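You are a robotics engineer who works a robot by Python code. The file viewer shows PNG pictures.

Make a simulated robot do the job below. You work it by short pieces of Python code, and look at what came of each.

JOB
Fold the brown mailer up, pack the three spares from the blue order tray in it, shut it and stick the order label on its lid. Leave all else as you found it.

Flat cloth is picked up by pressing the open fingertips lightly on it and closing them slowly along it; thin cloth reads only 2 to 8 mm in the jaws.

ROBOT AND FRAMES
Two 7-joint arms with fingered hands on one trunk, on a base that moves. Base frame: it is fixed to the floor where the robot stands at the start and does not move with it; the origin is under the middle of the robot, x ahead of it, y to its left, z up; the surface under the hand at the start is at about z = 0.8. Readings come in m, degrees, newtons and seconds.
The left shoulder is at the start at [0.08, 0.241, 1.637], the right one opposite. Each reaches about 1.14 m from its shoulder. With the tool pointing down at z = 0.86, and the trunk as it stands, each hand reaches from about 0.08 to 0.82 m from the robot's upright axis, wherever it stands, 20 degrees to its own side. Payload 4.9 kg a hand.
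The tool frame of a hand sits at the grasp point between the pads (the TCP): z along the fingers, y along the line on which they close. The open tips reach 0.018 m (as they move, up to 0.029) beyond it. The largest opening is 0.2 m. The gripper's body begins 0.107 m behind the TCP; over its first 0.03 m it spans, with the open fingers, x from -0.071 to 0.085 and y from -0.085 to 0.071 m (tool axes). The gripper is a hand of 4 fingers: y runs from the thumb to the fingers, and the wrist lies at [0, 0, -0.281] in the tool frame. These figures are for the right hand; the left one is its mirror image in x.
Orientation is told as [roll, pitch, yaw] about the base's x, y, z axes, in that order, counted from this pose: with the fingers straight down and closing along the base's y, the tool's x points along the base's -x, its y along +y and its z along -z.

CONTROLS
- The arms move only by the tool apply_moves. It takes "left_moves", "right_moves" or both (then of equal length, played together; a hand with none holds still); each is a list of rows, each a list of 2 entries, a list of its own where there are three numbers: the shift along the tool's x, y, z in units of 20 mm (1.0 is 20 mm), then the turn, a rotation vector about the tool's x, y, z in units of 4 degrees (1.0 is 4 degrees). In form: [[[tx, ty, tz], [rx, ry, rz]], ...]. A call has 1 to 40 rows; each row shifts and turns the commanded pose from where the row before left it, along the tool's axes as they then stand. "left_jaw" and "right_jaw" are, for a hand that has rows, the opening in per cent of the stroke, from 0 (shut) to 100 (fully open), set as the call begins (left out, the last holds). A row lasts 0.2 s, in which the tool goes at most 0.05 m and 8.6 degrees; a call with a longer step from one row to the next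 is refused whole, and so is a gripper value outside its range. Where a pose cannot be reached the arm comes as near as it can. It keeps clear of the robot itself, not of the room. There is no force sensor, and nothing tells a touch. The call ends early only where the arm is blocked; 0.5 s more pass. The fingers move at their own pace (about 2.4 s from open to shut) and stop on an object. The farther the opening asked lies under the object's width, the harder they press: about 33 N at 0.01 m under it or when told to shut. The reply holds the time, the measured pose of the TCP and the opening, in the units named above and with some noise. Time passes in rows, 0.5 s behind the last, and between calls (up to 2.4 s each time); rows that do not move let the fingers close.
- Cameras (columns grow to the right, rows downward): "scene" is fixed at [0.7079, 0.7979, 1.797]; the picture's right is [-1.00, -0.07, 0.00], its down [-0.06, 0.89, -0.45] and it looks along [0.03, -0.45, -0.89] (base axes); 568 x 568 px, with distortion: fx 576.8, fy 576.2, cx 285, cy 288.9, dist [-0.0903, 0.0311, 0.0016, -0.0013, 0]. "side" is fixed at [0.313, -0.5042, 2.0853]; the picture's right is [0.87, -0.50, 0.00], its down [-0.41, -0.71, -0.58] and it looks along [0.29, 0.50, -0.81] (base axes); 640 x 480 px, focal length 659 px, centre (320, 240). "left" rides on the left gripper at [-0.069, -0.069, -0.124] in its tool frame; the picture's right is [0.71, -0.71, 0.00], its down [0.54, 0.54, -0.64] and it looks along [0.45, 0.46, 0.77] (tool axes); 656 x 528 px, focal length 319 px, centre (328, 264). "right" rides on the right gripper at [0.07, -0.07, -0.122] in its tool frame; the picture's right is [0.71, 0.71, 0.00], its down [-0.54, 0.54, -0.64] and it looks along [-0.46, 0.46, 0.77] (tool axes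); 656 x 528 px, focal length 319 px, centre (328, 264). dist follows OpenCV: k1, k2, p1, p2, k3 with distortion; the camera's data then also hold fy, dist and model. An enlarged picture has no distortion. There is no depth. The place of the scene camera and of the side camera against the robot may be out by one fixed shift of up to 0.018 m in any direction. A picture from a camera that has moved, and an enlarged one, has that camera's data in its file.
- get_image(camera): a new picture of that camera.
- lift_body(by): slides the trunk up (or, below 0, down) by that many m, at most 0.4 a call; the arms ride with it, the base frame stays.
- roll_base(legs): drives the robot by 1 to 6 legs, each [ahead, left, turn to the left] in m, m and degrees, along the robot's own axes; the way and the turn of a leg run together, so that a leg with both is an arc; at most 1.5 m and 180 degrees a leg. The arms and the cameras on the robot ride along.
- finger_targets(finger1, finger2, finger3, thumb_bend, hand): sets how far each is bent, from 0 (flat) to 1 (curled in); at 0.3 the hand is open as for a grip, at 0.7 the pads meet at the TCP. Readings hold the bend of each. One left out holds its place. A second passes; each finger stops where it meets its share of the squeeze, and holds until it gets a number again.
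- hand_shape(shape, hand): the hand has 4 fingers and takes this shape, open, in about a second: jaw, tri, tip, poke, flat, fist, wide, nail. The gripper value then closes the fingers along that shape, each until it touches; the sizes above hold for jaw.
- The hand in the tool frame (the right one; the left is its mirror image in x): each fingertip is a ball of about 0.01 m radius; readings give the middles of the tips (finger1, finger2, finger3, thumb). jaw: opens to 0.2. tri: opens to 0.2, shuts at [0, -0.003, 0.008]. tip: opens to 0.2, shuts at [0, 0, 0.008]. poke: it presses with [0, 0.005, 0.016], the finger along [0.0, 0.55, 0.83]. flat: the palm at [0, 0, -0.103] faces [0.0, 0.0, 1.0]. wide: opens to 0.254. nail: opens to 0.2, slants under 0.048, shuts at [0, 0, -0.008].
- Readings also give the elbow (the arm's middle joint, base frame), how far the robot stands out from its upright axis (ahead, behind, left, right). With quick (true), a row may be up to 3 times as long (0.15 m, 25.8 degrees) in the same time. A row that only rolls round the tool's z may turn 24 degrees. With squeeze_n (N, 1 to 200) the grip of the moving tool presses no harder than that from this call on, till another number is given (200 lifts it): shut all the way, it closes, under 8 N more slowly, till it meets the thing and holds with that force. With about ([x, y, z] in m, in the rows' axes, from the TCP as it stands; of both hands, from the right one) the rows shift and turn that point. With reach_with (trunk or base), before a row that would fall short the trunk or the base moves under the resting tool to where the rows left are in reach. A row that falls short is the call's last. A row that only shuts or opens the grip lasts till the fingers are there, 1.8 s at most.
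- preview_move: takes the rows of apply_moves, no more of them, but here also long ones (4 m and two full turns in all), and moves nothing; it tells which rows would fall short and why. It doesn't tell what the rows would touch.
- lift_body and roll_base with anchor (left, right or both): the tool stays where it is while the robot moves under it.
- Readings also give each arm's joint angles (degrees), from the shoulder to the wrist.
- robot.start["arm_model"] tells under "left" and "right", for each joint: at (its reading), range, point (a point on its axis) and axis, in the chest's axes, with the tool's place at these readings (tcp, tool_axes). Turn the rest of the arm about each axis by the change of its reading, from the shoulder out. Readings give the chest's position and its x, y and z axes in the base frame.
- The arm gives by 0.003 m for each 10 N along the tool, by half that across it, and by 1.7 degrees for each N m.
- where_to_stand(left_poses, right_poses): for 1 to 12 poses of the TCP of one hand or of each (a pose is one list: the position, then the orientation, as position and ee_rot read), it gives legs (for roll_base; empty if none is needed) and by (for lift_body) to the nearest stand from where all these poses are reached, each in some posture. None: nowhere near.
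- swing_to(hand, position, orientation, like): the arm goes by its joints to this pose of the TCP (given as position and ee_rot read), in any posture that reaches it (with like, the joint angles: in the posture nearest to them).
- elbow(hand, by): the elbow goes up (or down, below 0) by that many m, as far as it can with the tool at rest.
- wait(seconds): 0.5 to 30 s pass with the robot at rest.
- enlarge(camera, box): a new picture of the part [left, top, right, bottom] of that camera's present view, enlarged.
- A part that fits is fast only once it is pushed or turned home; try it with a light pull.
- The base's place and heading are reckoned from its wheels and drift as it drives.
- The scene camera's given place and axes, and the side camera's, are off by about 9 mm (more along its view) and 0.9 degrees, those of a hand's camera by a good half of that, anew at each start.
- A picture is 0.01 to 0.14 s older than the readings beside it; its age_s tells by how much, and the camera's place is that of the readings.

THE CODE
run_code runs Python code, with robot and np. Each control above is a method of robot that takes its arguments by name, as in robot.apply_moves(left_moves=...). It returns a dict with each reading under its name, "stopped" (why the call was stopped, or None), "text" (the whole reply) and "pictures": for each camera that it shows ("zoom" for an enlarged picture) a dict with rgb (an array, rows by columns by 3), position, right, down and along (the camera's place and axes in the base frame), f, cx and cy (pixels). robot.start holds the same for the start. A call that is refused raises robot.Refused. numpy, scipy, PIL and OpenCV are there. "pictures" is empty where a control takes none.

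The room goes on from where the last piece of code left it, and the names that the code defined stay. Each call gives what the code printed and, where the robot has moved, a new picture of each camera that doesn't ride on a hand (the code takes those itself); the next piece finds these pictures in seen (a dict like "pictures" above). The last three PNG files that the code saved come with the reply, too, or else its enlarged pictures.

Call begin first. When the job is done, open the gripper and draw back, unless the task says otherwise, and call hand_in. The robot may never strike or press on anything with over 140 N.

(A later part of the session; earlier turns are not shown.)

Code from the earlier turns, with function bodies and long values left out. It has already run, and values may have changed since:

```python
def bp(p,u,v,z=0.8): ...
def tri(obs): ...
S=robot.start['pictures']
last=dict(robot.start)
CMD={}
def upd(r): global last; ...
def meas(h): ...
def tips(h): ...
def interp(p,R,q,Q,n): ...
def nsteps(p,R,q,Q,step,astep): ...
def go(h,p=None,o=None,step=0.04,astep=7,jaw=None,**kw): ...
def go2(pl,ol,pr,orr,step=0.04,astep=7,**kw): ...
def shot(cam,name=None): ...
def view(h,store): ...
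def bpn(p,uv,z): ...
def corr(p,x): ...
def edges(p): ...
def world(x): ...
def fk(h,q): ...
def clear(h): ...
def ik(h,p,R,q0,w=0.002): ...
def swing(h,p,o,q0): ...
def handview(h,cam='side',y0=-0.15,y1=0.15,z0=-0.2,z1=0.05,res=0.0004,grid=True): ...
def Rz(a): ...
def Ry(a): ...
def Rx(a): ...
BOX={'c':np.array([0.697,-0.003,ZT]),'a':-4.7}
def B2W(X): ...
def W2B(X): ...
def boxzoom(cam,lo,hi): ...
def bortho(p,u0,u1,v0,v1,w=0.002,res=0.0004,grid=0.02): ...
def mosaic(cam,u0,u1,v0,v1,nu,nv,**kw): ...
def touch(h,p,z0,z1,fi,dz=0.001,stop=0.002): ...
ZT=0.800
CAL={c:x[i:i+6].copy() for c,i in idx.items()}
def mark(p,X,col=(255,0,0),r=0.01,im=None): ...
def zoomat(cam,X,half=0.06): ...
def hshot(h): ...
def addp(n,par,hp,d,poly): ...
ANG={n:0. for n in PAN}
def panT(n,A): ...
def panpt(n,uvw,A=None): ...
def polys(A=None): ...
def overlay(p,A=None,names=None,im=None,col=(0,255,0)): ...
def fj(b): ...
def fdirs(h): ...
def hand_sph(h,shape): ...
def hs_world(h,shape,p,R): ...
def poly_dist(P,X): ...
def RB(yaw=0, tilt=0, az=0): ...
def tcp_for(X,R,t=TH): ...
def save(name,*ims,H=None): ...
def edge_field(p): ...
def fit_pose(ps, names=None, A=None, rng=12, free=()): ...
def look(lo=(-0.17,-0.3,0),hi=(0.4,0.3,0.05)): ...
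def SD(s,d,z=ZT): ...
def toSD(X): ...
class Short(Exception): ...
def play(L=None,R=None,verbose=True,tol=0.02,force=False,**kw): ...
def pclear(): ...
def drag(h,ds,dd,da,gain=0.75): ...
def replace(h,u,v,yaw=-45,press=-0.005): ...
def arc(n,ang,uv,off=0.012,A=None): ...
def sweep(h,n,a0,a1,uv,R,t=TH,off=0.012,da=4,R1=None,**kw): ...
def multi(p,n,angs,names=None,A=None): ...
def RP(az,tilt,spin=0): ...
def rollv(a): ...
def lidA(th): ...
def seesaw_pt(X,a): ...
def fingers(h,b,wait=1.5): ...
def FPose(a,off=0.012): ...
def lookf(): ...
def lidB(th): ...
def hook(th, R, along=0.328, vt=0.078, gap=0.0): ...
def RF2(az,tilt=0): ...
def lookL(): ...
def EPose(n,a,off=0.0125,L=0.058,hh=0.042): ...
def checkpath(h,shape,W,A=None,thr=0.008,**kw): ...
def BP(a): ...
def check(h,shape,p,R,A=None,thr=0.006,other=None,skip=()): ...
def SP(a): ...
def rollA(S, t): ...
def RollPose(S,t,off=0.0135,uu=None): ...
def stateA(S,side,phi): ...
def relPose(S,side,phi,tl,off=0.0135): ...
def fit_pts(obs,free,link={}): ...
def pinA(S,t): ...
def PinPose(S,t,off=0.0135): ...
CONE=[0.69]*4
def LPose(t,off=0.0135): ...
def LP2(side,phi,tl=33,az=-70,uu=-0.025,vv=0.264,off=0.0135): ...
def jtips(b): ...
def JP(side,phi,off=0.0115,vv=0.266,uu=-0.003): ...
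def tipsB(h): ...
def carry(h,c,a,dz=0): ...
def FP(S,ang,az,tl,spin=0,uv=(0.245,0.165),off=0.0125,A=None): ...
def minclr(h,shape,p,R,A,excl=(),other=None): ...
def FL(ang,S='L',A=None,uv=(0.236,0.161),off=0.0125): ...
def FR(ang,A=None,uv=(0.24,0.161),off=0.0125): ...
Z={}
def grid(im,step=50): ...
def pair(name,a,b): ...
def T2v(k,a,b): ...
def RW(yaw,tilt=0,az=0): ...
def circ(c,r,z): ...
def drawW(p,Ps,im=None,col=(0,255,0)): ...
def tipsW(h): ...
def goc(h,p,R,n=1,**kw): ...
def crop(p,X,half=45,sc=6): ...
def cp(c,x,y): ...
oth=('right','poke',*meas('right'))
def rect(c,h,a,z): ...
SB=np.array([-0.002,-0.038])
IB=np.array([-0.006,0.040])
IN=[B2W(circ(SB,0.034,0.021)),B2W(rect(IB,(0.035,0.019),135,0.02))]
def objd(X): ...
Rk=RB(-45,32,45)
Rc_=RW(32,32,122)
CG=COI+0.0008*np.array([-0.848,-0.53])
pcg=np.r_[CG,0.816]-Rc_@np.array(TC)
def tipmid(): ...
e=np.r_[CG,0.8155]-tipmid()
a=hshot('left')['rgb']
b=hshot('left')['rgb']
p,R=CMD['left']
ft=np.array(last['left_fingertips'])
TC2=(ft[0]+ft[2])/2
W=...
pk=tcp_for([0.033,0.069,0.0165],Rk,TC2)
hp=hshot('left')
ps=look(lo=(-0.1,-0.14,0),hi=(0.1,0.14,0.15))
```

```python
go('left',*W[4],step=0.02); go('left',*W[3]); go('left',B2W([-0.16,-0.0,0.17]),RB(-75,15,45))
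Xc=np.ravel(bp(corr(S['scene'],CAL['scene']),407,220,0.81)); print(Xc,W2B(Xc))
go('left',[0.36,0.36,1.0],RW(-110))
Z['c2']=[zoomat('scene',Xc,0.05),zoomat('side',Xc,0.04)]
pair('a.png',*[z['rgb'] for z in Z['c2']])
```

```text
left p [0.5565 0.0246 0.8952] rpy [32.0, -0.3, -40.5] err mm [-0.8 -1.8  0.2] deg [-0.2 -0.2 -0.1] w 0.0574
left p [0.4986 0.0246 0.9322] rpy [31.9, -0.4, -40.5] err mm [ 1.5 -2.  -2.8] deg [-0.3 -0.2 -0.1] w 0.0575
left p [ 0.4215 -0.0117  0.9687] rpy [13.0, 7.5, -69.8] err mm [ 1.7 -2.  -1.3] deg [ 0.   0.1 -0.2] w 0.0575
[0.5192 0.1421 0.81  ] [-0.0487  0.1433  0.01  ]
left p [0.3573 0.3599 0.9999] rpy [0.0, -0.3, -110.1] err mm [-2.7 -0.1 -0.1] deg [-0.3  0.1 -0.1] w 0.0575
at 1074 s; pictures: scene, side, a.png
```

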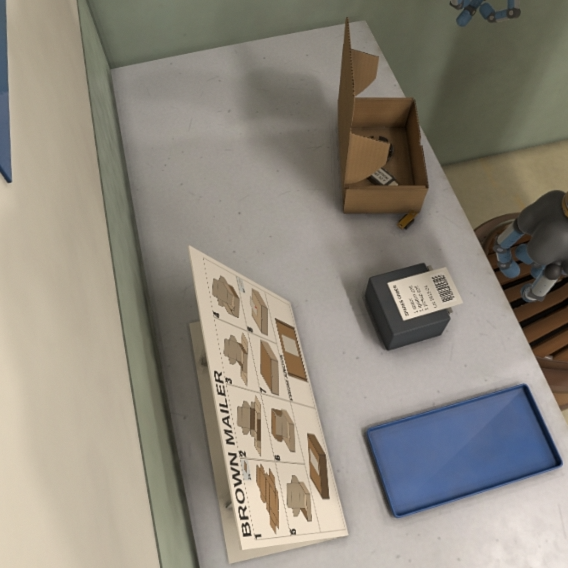

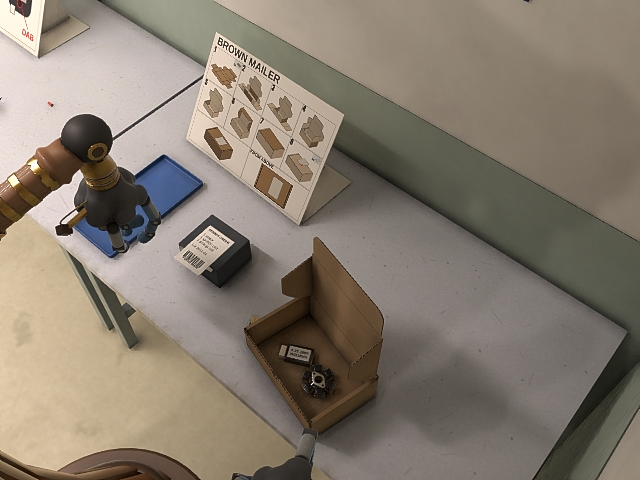

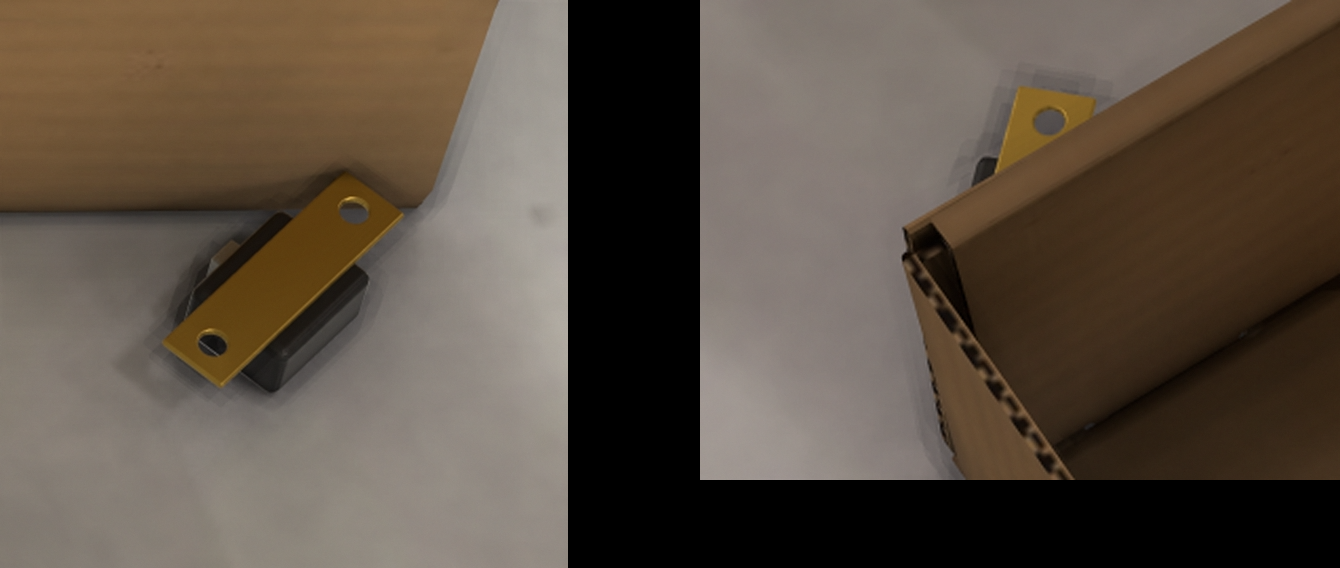

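```python
zc=0.815
tab=np.array([np.ravel(bp(Z['c2'][0],u,v,zc)) for u,v in [(346,172),(403,213),(221,386),(164,343)]]); print(tab.round(4),W2B(tab).round(3))
print(tri([(Z['c2'][0],212,342),(Z['c2'][1],350,121)]))
upd(robot.hand_shape(shape='jaw',hand='left')); play(L=[CMD['left']]*11,left_jaw=3)
for tl in [38,45,52]:
  for u in [-0.005,-0.015]:
    R=RB(-135,tl,-90); p=tcp_for([u,-0.090,0.058],R); print(tl,u,check('left',CONE,p,R,thr=0.012,other=oth))
```

```text
[[0.5083 0.1202 0.815 ]
 [0.4982 0.1284 0.815 ]
 [0.5315 0.1678 0.815 ]
 [0.5415 0.1593 0.815 ]] [[-0.061  0.122  0.015]
 [-0.071  0.131  0.015]
 [-0.034  0.168  0.015]
 [-0.025  0.159  0.015]]
(array([0.5334, 0.1579, 0.8144]), [np.float64(0.0006086391954820596), np.float64(0.0006086391954822192)])
left p [0.3576 0.3594 1.0001] rpy [0.0, -0.3, -110.1] err mm [-2.4 -0.6  0.1] deg [-0.3  0.1 -0.1] w 0.0059
38 -0.005 fearR/f0.2:9 fearR/f0.tip:8 fearR/f1.tip:12 bearR/f1.2:9 bearR/f1.tip:9 flapR/f1.1:8 sideR/f0.2:11 sideR/f0.tip:11 sideR/f1.2:11 sideR/f1.tip:11 stripR/f0.2:6 stripR/f1.2:6 innerR/f0.2:6 innerR/f0.tip:5 innerR/f1.2:6 innerR/f1.tip:5
38 -0.015 fearR/f0.2:9 fearR/f0.tip:8 fearR/f1.2:10 fearR/f1.tip:8 bearR/f1.2:11 flapR/f1.1:10 sideR/f0.2:11 sideR/f0.tip:11 sideR/f1.2:11 sideR/f1.tip:11 stripR/f0.2:6 stripR/f1.2:6 innerR/f0.2:6 innerR/f0.tip:5 innerR/f1.2:6 innerR/f1.tip:5
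45 -0.005 flapL/wrist:7 fearR/f0.2:10 fearR/f0.tip:9 bearR/f1.2:11 bearR/f1.tip:10 sideR/f0.tip:12 sideR/f1.tip:12 stripR/f0.2:9 stripR/f1.2:9 innerR/f0.2:7 innerR/f0.tip:6 innerR/f1.2:7 innerR/f1.tip:6
45 -0.015 flapL/wrist:11 fearR/f0.2:10 fearR/f0.tip:9 fearR/f1.tip:9 sideR/f0.tip:12 sideR/f1.tip:12 stripR/f0.2:9 stripR/f1.2:9 innerR/f0.2:7 innerR/f0.tip:6 innerR/f1.2:7 innerR/f1.tip:6
52 -0.005 flapL/wrist:-17 fearR/f0.tip:10 bearR/f1.tip:10 stripR/f0.2:11 stripR/f1.2:11 innerR/f0.2:9 innerR/f0.tip:7 innerR/f1.2:9 innerR/f1.tip:7
52 -0.015 flapL/wrist:-9 fearR/f0.tip:10 fearR/f1.tip:10 stripR/f0.2:11 stripR/f1.2:11 innerR/f0.2:9 innerR/f0.tip:7 innerR/f1.2:9 innerR/f1.tip:7
at 1079 s; pictures: scene, side
```

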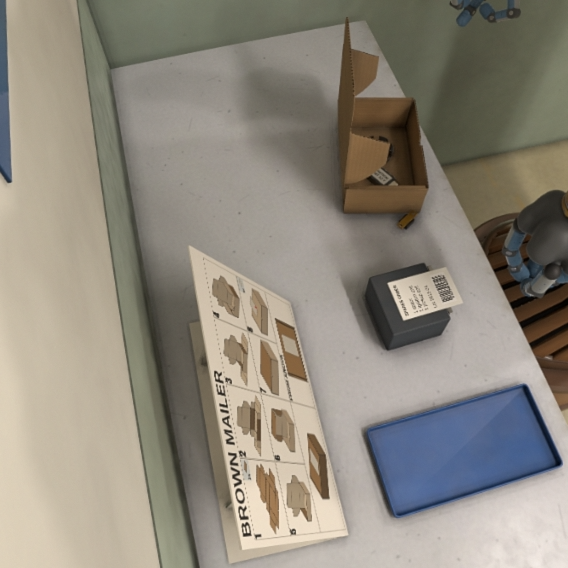

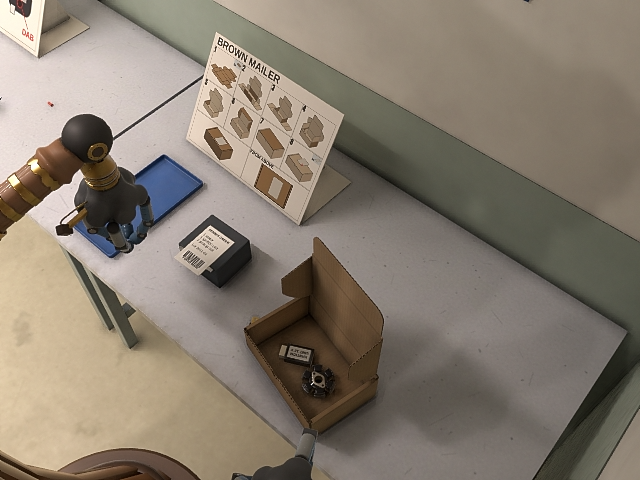

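```python
R=RB(-135,38,-90); p0=tcp_for([0.0,-0.088,0.058],R)
W=[(B2W([-0.13,0.12,0.17]),RB(-135,15,-90)),(B2W([-0.10,-0.03,0.15]),RB(-135,32,-80)),(B2W([-0.02,-0.05,0.115]),R),(p0,R)]
checkpath('left',CONE,W,other=oth)
for w in W: go('left',*w,step=0.03,verbose=False)
dv=Rz(BOX['a'])@np.array([0.2,-0.98,0])
go('left',p0+dv*0.072,R,step=0.006)
go('left',p0+dv*0.058,R,step=0.01)
BOX['c']=BOX['c']+dv*0.062
ps=look(lo=(-0.12,-0.2,0),hi=(0.15,0.25,0.3))
fit_pose(ps,names=['floor','front','back','lid','tuck','flapL','flapR','sideL','sideR'],free=('lid',),rng=14)
save('a.png',overlay(ps[0]),overlay(ps[1]))
```

```text
leg 0 {}
leg 1 {}
leg 2 {}
leg 3 {'innerR/f1.2': 8, 'innerR/f0.2': 8, 'innerR/f0.tip': 7, 'innerR/f1.tip': 7}
left p [ 0.6073 -0.1493  0.8649] rpy [29.1, -26.0, -137.3] err mm [ 1.4 -0.4  0.6] deg [-0.3  0.  -0.1] w 0.0063
left p [ 0.6042 -0.1363  0.8655] rpy [29.1, -26.0, -137.3] err mm [ 2.2 -0.8  1.2] deg [-0.3  0.  -0.1] w 0.0063
pose [ 0.5915 -0.0586  6.1556  4.5848] n 389 med 0.26
at 1090 s; pictures: scene, side, a.png
```

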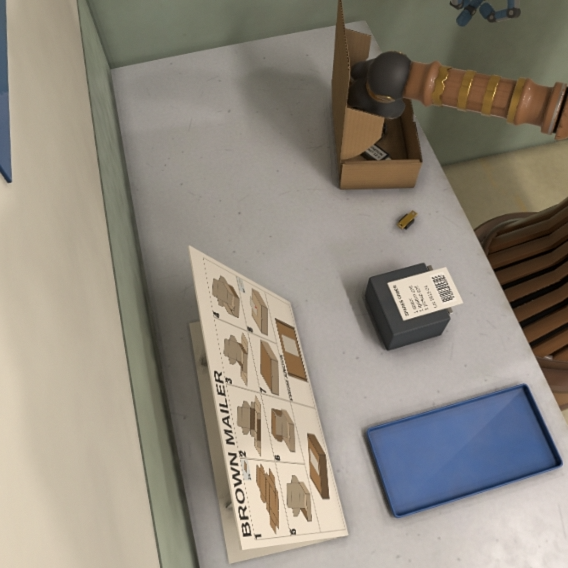

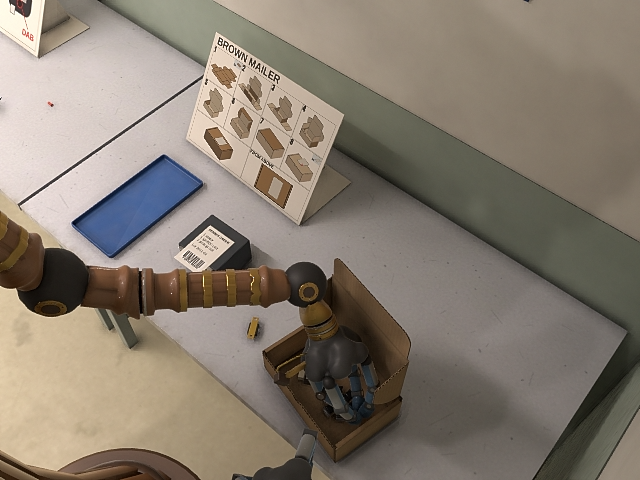

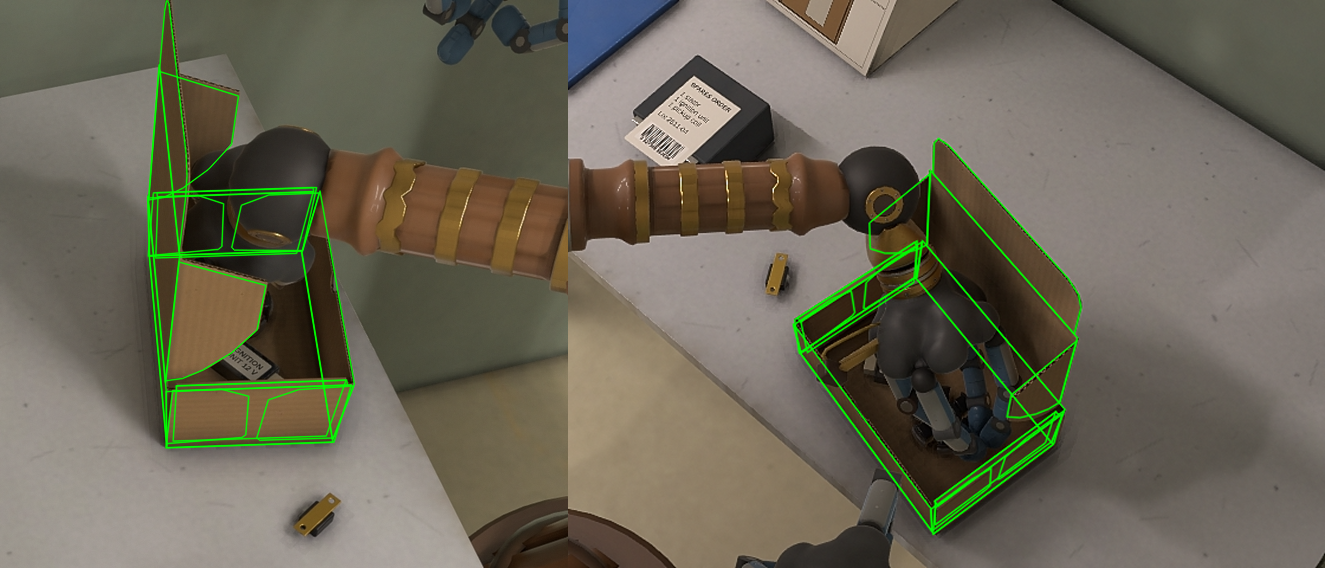

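```python
CC=tab.mean(0)[:2]; hd=np.degrees(np.arctan2(*((tab[2]+tab[3]-tab[0]-tab[1])[1::-1]))); print(CC,hd)
Rg=RW(hd-90)
W=[(B2W([-0.02,-0.05,0.115]),RB(-135,38,-90)),(B2W([-0.10,-0.02,0.15]),RB(-135,30,-80)),(B2W([-0.12,0.12,0.15]),RB(-100,8,-90)),(np.r_[CC,0.93],Rg)]
checkpath('left',CONE,W,other=oth); print(check('left',[0.56]*4,np.r_[CC,0.821],Rg,thr=0.02))
for w in W: go('left',*w,step=0.03,verbose=False)
play(L=[CMD['left']]*4,left_jaw=34)
goc('left',np.r_[CC,0.85],Rg,step=0.02)
hp=hshot('left'); save('a.png',drawW(hp,[tab]),H=800)
```

```text
[0.5199 0.1439] 49.734236666292226
leg 0 {}
leg 1 {}
leg 2 {}
leg 3 {}
sideL/f0.1:20 table/f0.2:9 table/f0.tip:2 table/f1.2:9 table/f1.tip:2 table/f2.2:9 table/f2.tip:2 table/f3.2:9 table/f3.tip:2
left p [0.5204 0.1454 0.9303] rpy [-0.1, -0.1, -40.1] err mm [0.5 1.5 0.3] deg [-0.1 -0.   0.2] w 0.0682
left off mm [-0.9  1.5  0.1] cmd-p [-0.1  2.5  0. ]
at 1100 s; pictures: scene, side, a.png
```

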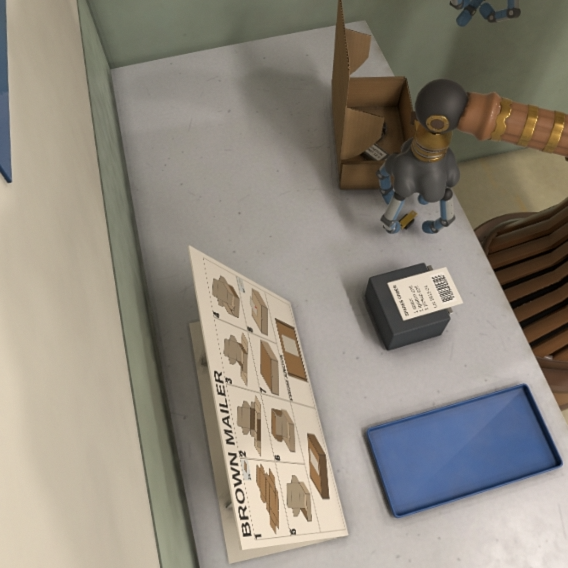

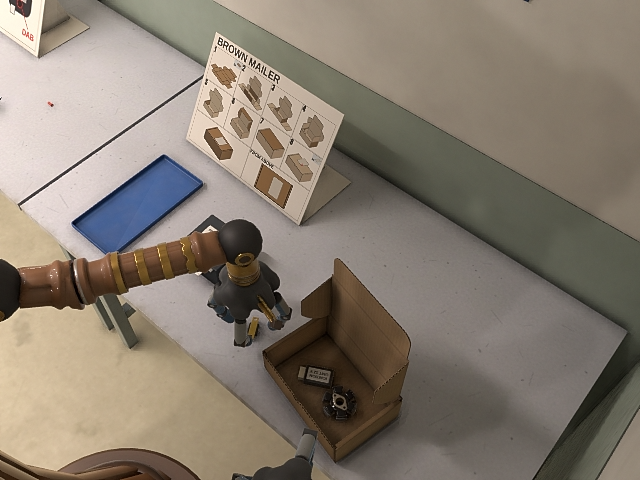

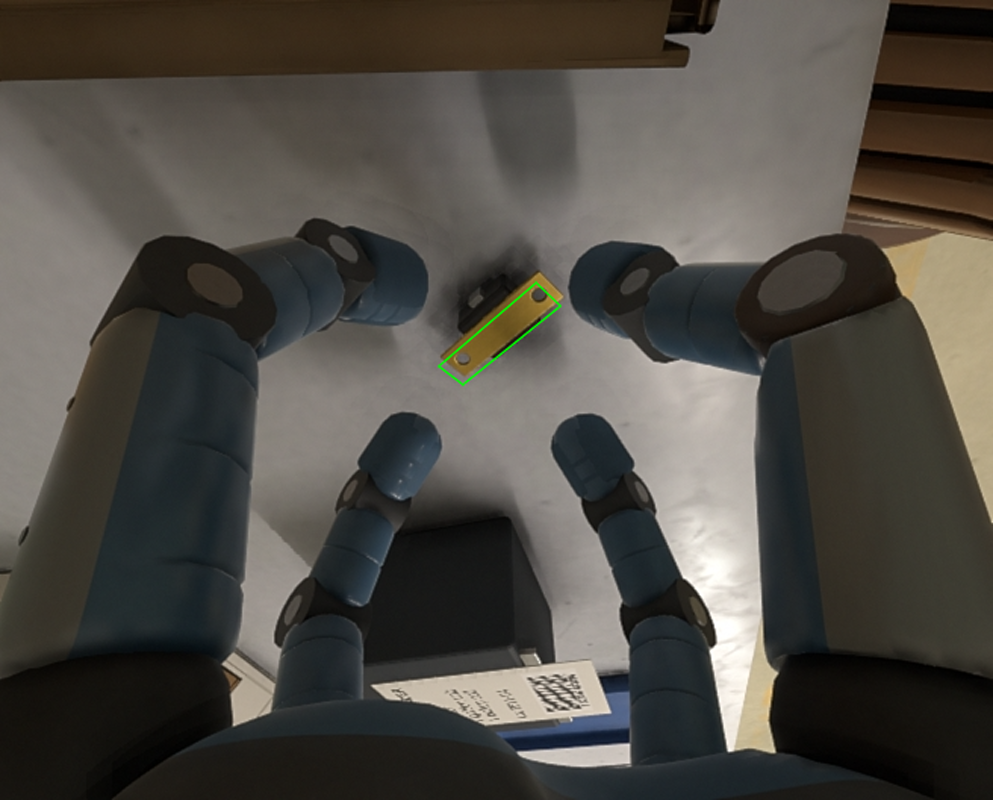

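```python
CC=CC+np.array([-0.0005,-0.003])
def tm4(): return tipsW('left').mean(0)
for zt,st_ in [(0.824,0.008),(0.8135,0.004)]:
    go('left',CMD['left'][0]+np.r_[CC,zt]-tm4(),Rg,step=st_,verbose=False); print(tm4())
e=np.r_[CC,0.8135]-tm4()
if abs(e[2])>0.0009: go('left',CMD['left'][0]+[0,0,e[2]],Rg,verbose=False); print(tm4())
a=hshot('left')['rgb']
play(L=[CMD['left']]*7,left_jaw=0,squeeze_n=20); upd(robot.wait(seconds=1)); print(tipsW('left'),last['left_fingertips'],last['left_bend'])
b=hshot('left')['rgb']
p,R=CMD['left']; go('left',p+[0,0,0.02],R,step=0.005); upd(robot.wait(seconds=1)); print(last['left_fingertips'])
save('a.png',a,b,hshot('left')['rgb']); save('b.png',zoomat('scene',tm4(),0.06)['rgb'],zoomat('side',tm4(),0.05)['rgb'])
```

```text
[0.5224 0.1417 0.8218]
[0.5183 0.1423 0.8158]
[0.5185 0.1412 0.8115]
left p [0.518  0.1411 0.8214] rpy [-0.1, -0.2, -40.1] err mm [ 0.8 -0.6  0.3] deg [-0.2 -0.1  0.2] w 0.0369
[[0.5309 0.1285 0.815 ]
 [0.5325 0.1583 0.8199]
 [0.5038 0.1531 0.814 ]
 [0.5036 0.1243 0.8184]] [[-0.018, -0.0013, 0.0066], [0.0, 0.0225, 0.0016], [0.0186, 0.0001, 0.0074], [0.0002, -0.0221, 0.0031]] [0.67, 0.67, 0.67, 0.62]
left p [0.5198 0.1424 0.8417] rpy [-0.1, -0.1, -40.1] err mm [2.6 0.7 0.6] deg [-0.1 -0.   0.2] w 0.0367
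[[-0.018, -0.0013, 0.0066], [0.0002, 0.0231, 0.0021], [0.0186, 0.0001, 0.0074], [-0.0001, -0.0231, 0.0037]]
at 1109 s; pictures: scene, side, a.png, b.png
```

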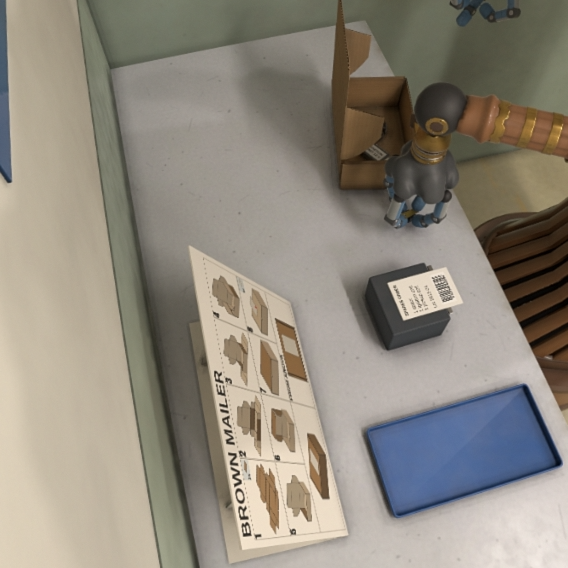

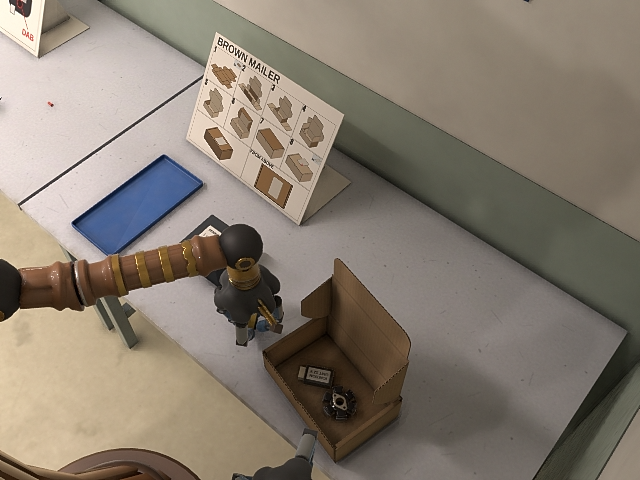

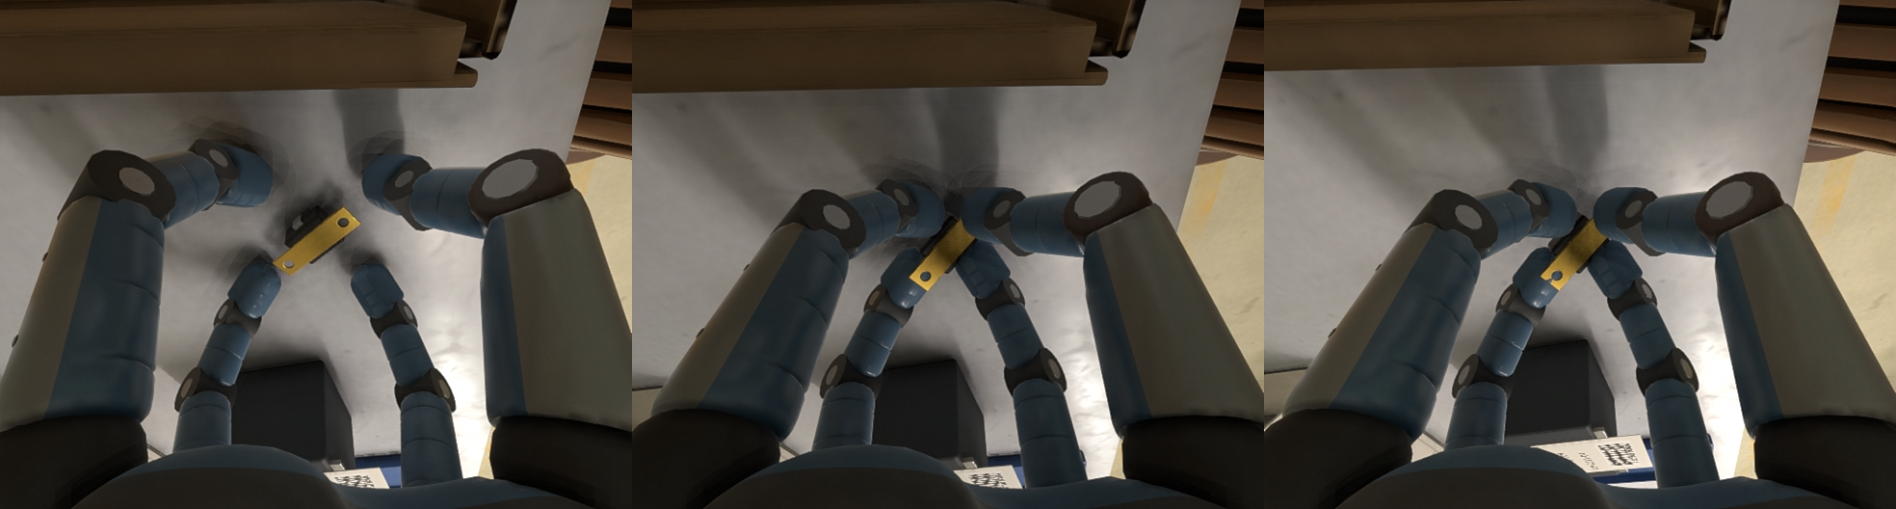

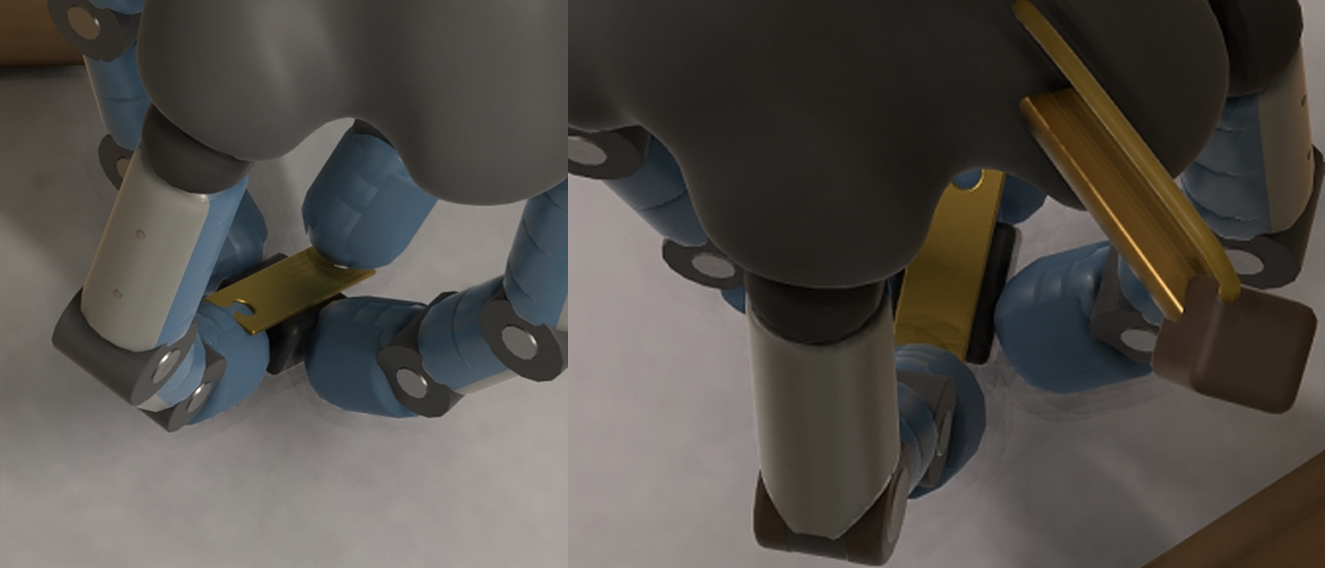

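```python
p,R=CMD['left']
play(L=[(p+d,R) for d in np.array([[0.008,0,0],[0,0,0],[0,0,0.012],[0,0,0],[-0.008,0,0],[0,0,0.012],[0,0,0]])]); upd(robot.wait(seconds=3)); print(last['left_fingertips'])
save('a.png',hshot('left')['rgb'],zoomat('scene',tm4(),0.05)['rgb'])
PL={n:P for n,P in polys().items() if n in ('front','back','lid','tuck','flapL','flapR','innerL','innerR')}
res=[]
for (u,v) in [(0.03,0.066),(0.036,0.066),(0.03,0.072),(0.036,0.072),(0.042,0.066),(0.042,0.072),(0.026,0.078),(0.046,0.056)]:
  for yaw in [90,105,120,135,150,165,180]:
    for tl in [18,24,30]:
      for az in [30,45,60]:
        R=RB(yaw,tl,az)
        for hh in np.arange(0.018,0.04,0.003):
            p=tcp_for([u,v,hh],R,(0,0,0.007)); X,r,lab=hs_world('left',[0.635]*4,p,R)
            if (objd(X)-r).min()>0.002 and (X[:,2]-r).min()>ZT+0.003: break
        m=min((poly_dist(P,X)-r).min() for P in PL.values())-0.001
        if m>0.003: res.append((round(hh,3),round(-m*1000,1),u,v,yaw,tl,az))
for r in sorted(res)[:15]: print(r)
```

```text
left p [0.5183 0.1425 0.8416] rpy [-0.2, -0.1, -40.1] err mm [1.1 0.8 0.5] deg [-0.2  0.1  0.2] w 0.0368
[[-0.018, -0.0013, 0.0066], [0.0002, 0.0231, 0.0021], [0.0186, 0.0001, 0.0074], [-0.0003, -0.0225, 0.0044]]
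(np.float64(0.039), np.float64(-10.1), 0.03, 0.066, 135, 30, 45)
(np.float64(0.039), np.float64(-8.9), 0.036, 0.066, 135, 30, 45)
(np.float64(0.039), np.float64(-7.0), 0.03, 0.066, 135, 30, 60)
(np.float64(0.039), np.float64(-5.8), 0.03, 0.066, 135, 24, 45)
(np.float64(0.039), np.float64(-5.2), 0.03, 0.072, 135, 30, 60)
(np.float64(0.039), np.float64(-5.2), 0.036, 0.066, 135, 24, 45)
(np.float64(0.039), np.float64(-4.1), 0.03, 0.072, 135, 30, 45)
(np.float64(0.039), np.float64(-4.1), 0.036, 0.072, 135, 30, 45)
at 1113 s; pictures: scene, side, a.png
```

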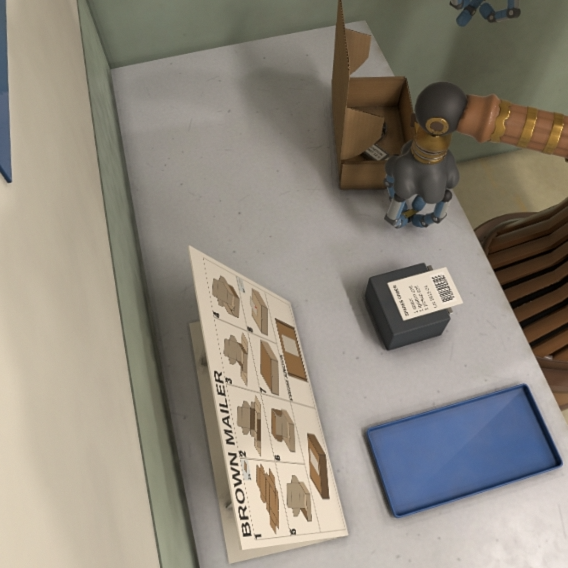

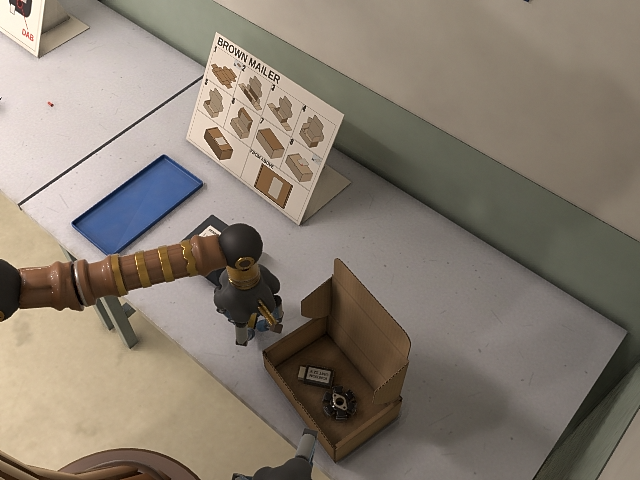

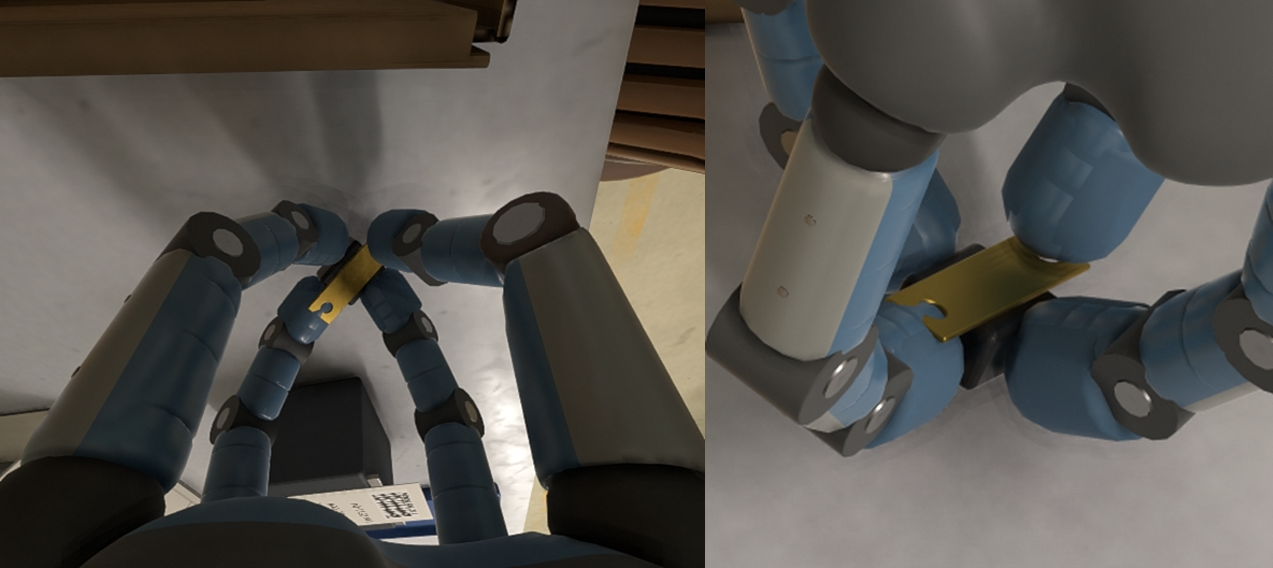

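```python
Rv=RB(-45,0,0); SHc=[0.655]*4
W=[(np.r_[CC+[-0.012,0.005],0.92],Rg),(B2W([-0.085,0.11,0.12]),Rv),(B2W([-0.075,0.035,0.12]),Rv),(B2W([-0.015,0.03,0.11]),Rv),(B2W([-0.004,0.035,0.07]),Rv),(B2W([-0.004,0.035,0.05]),Rv)]
checkpath('left',SHc,W,other=oth)
P=[]; pp=CMD['left']
for w in W: P+=interp(*pp,*w,nsteps(*pp,*w,0.018,4)); pp=w
play(L=P); print(last['left_fingertips'],W2B(meas('left')[0]))
IN=[B2W(circ(SB,0.034,0.021)),B2W(rect(IB,(0.035,0.019),135,0.02))]
hp=hshot('left'); save('a.png',drawW(hp,IN),zoomat('scene',tm4(),0.08)['rgb'],zoomat('side',tm4(),0.08)['rgb'])
```

```text
leg 0 {}
leg 1 {}
leg 2 {}
leg 3 {}
leg 4 {'flapL/palm': 6}
leg 5 {'flapL/palm': 6}
left p [ 0.5857 -0.0259  0.8511] rpy [-0.3, -0.2, -39.1] err mm [ 1.9 -1.7  1.1] deg [-0.4  0.  -0.3] w 0.0367
[[-0.0176, 0.0004, 0.0084], [0.0002, 0.0231, 0.0021], [0.0186, 0.0001, 0.0074], [-0.0004, -0.0215, 0.0019]] [-0.0023  0.0331  0.0511]
at 1119 s; pictures: scene, side, a.png
```

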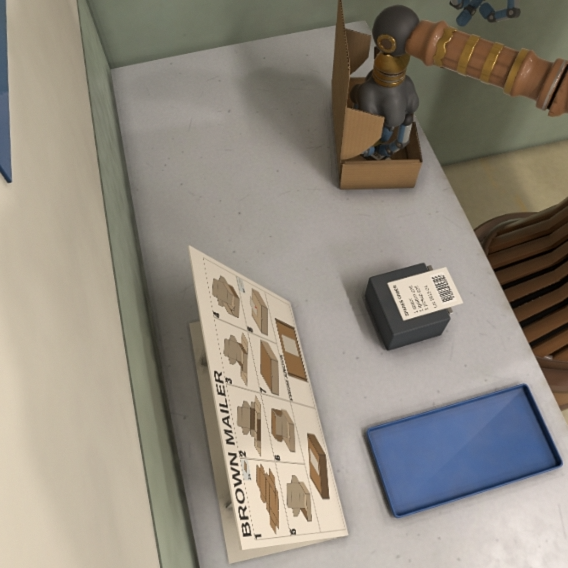

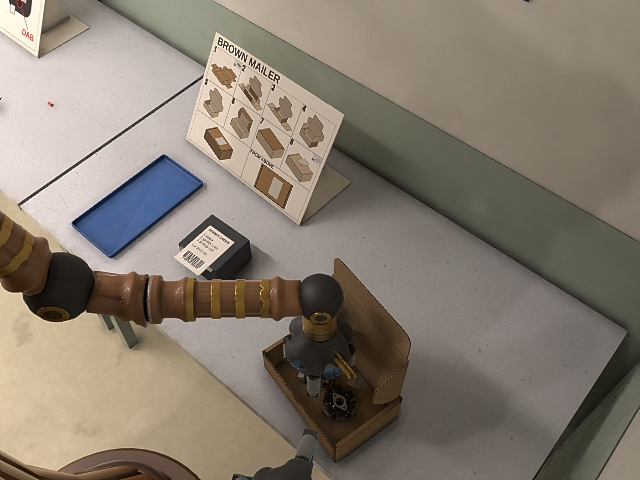

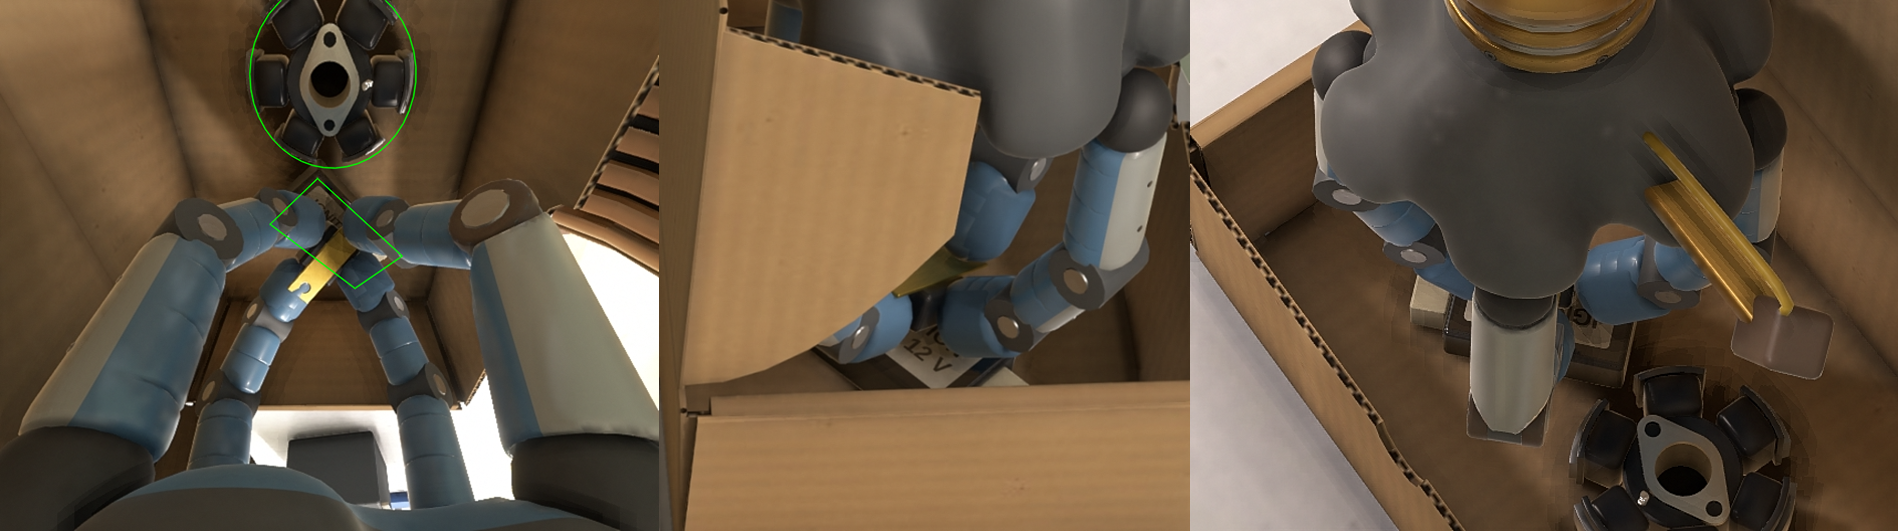

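```python
go('left',B2W([-0.004,0.036,0.041]),Rv,step=0.003); print(W2B(meas('left')[0]))
play(L=[CMD['left']]*5,left_jaw=30); upd(robot.wait(seconds=0.5))
a=hshot('left')['rgb']
go('left',B2W([-0.006,0.033,0.07]),Rv,step=0.012); go('left',B2W([-0.012,0.015,0.125]),Rv,step=0.025)
b=hshot('left')['rgb']
go('left',B2W([-0.10,0.02,0.14]),Rv); go('left',B2W([-0.14,0.25,0.2]),RB(-90,0,0))
ps=look(lo=(-0.12,-0.2,0),hi=(0.15,0.2,0.3))
fit_pose(ps,names=['floor','front','back','lid','tuck','flapL','flapR','sideL','sideR'],free=('lid','flapL','flapR'),rng=6)
save('a.png',a,b,boxzoom('side',(-0.09,-0.13,0),(0.09,0.13,0.08))['rgb']); save('b.png',overlay(ps[0]),overlay(ps[1]))
```

```text
left p [ 0.5839 -0.0246  0.8417] rpy [-0.3, -0.3, -39.1] err mm [ 0.2 -1.4  0.7] deg [-0.4 -0.  -0.3] w 0.0364
[-0.0039  0.0346  0.0417]
left p [ 0.5845 -0.0243  0.8413] rpy [-0.3, -0.3, -39.1] err mm [ 0.8 -1.1  0.3] deg [-0.4 -0.  -0.3] w 0.0592
left p [ 0.5823 -0.0272  0.8706] rpy [-0.3, -0.3, -39.1] err mm [ 0.3 -0.8  0.6] deg [-0.4 -0.  -0.3] w 0.0591
left p [ 0.5778 -0.0459  0.9265] rpy [-0.3, -0.3, -39.1] err mm [-0.2 -1.   1.5] deg [-0.4 -0.  -0.3] w 0.0591
left p [ 0.49   -0.0516  0.941 ] rpy [-0.2, -0.3, -39.0] err mm [ 0.1 -2.2  1. ] deg [-0.3 -0.1 -0.2] w 0.0591
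left p [0.4264 0.1724 1.0007] rpy [-0.1, -0.1, -83.7] err mm [ 0.9 -2.6  0.7] deg [-0.1  0.1  0.1] w 0.0591
pose [ 0.5914 -0.0584  6.2023  4.6038 88.4613 91.3235] n 389 med 0.25
at 1127 s; pictures: scene, side, a.png, b.png
```

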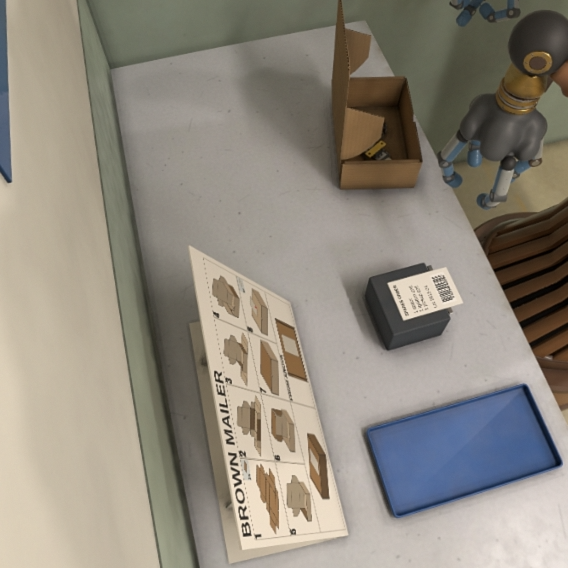

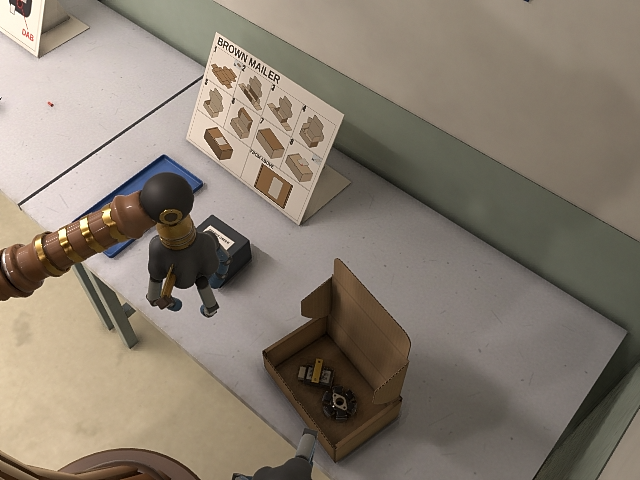

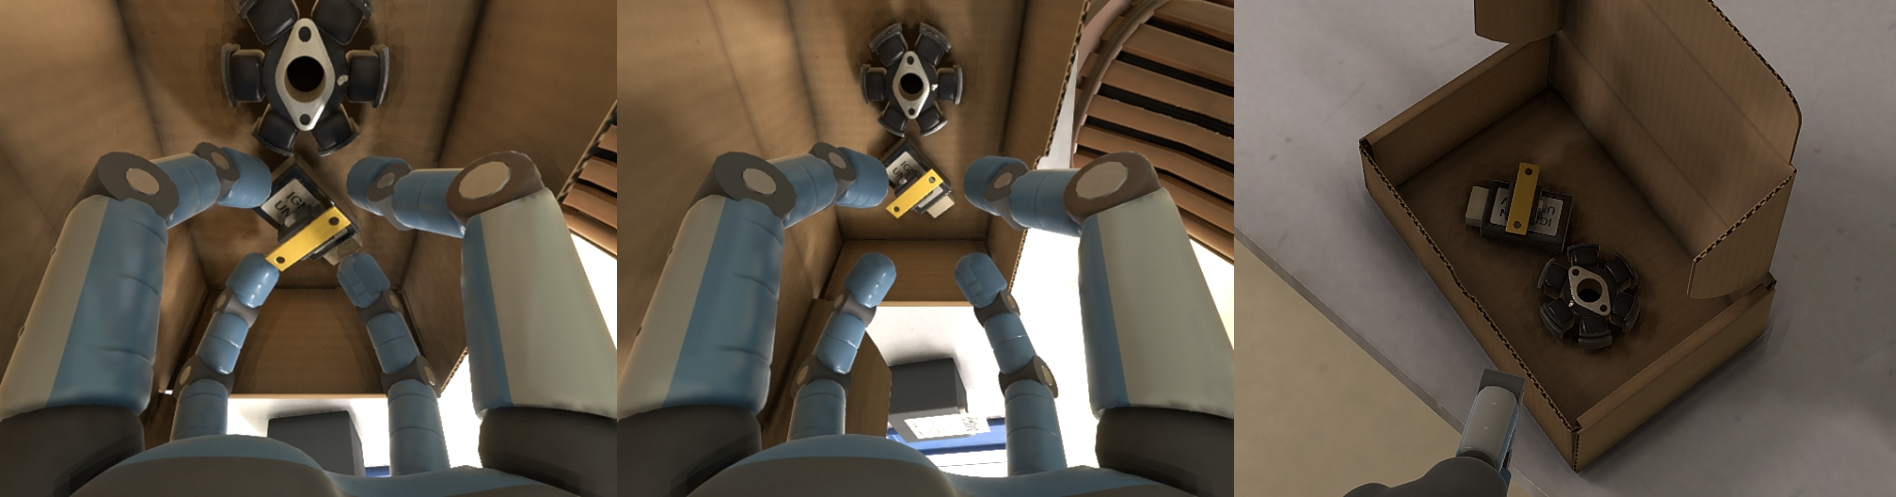

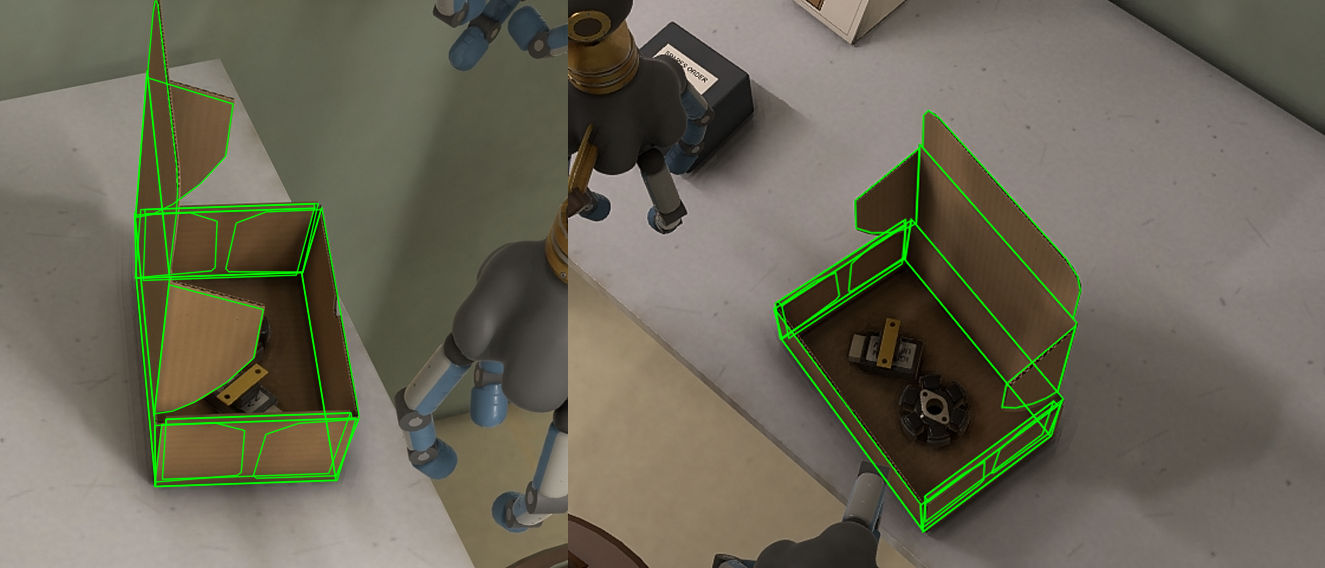

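```python
BP=np.array([-0.03,0.03,0.008]); FPp=-BP*[1,1,-1]; J50=[0.5]*4
def lidA(lam,th,back=None):
    b=ANG['back'] if back is None else back
    return dict(ANG,back=b,lid=90+lam-b,tuck=th)
def H1(lam,th=None,a=0.048,off=0.0125):
    th=np.interp(lam,[0,15,60],[0,2,6]) if th is None else th
    A=lidA(lam,th,np.interp(lam,[0,30],[86,89])); R=RB(-45,np.interp(lam,[0,85],[14,58]),0)
    return tcp_for(panpt('tuck',[0.3095+a,0,0.001-off],A),R,BP),R,A
q=np.array(last['right_joint angles']); print(q)
for lam in [-3,0,15,30,45,60,75,85]:
    p,R,A=H1(lam); q,e=ik('right',p,R,q); print(lam,W2B(p).round(3),q.round(),round(e,3),check('right',J50,p,R,A if lam>=0 else ANG,thr=0.012,other=('left',[0.58]*4,*meas('left'))))
```

```text
[ 13.1 -22.8   4.9 127.7  24.2 -92.7 -59.6]
-3 [0.063 0.    0.277] [ -10.   15.  -11.  103.   -1. -104.  -30.] 0.001 tuck/f1.2:12 tuck/f1.tip:11 tuck/f2.2:12 tuck/f2.tip:11
0 [0.053 0.    0.278] [ -10.   14.  -11.  104.   -1. -105.  -30.] 0.0 tuck/f1.1:6 tuck/f1.2:1 tuck/f1.tip:1 tuck/f2.1:6 tuck/f2.2:1 tuck/f2.tip:1
15 [-0.002  0.     0.269] [-11.   2. -12. 116.  -6. -97. -30.] 0.0 tuck/f1.1:10 tuck/f1.2:3 tuck/f1.tip:0 tuck/f2.1:10 tuck/f2.2:3 tuck/f2.tip:0
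30 [-0.053 -0.     0.246] [-12. -10. -13. 122. -11. -84. -29.] 0.0 tuck/f1.2:4 tuck/f1.tip:1 tuck/f2.2:4 tuck/f2.tip:0
45 [-0.095 -0.     0.21 ] [-14. -21. -13. 123. -17. -67. -25.] 0.0 tuck/f1.2:5 tuck/f1.tip:1 tuck/f2.2:5 tuck/f2.tip:0
60 [-0.126  0.     0.164] [-14. -29. -13. 118. -25. -48. -18.] 0.0 tuck/f1.2:6 tuck/f1.tip:0 tuck/f2.2:6 tuck/f2.tip:0
75 [-0.144  0.     0.112] [ -6. -33. -16. 108. -38. -28.  -9.] 0.001 tuck/f1.2:7 tuck/f1.tip:0 tuck/f2.2:7 tuck/f2.tip:0
85 [-0.149  0.     0.075] [  9. -35. -21.  99. -48. -10.  -6.] 0.001 tuck/f1.2:7 tuck/f1.tip:1 tuck/f2.2:7 tuck/f2.tip:1
at 1127 s; pictures: none, as the robot has not moved
```

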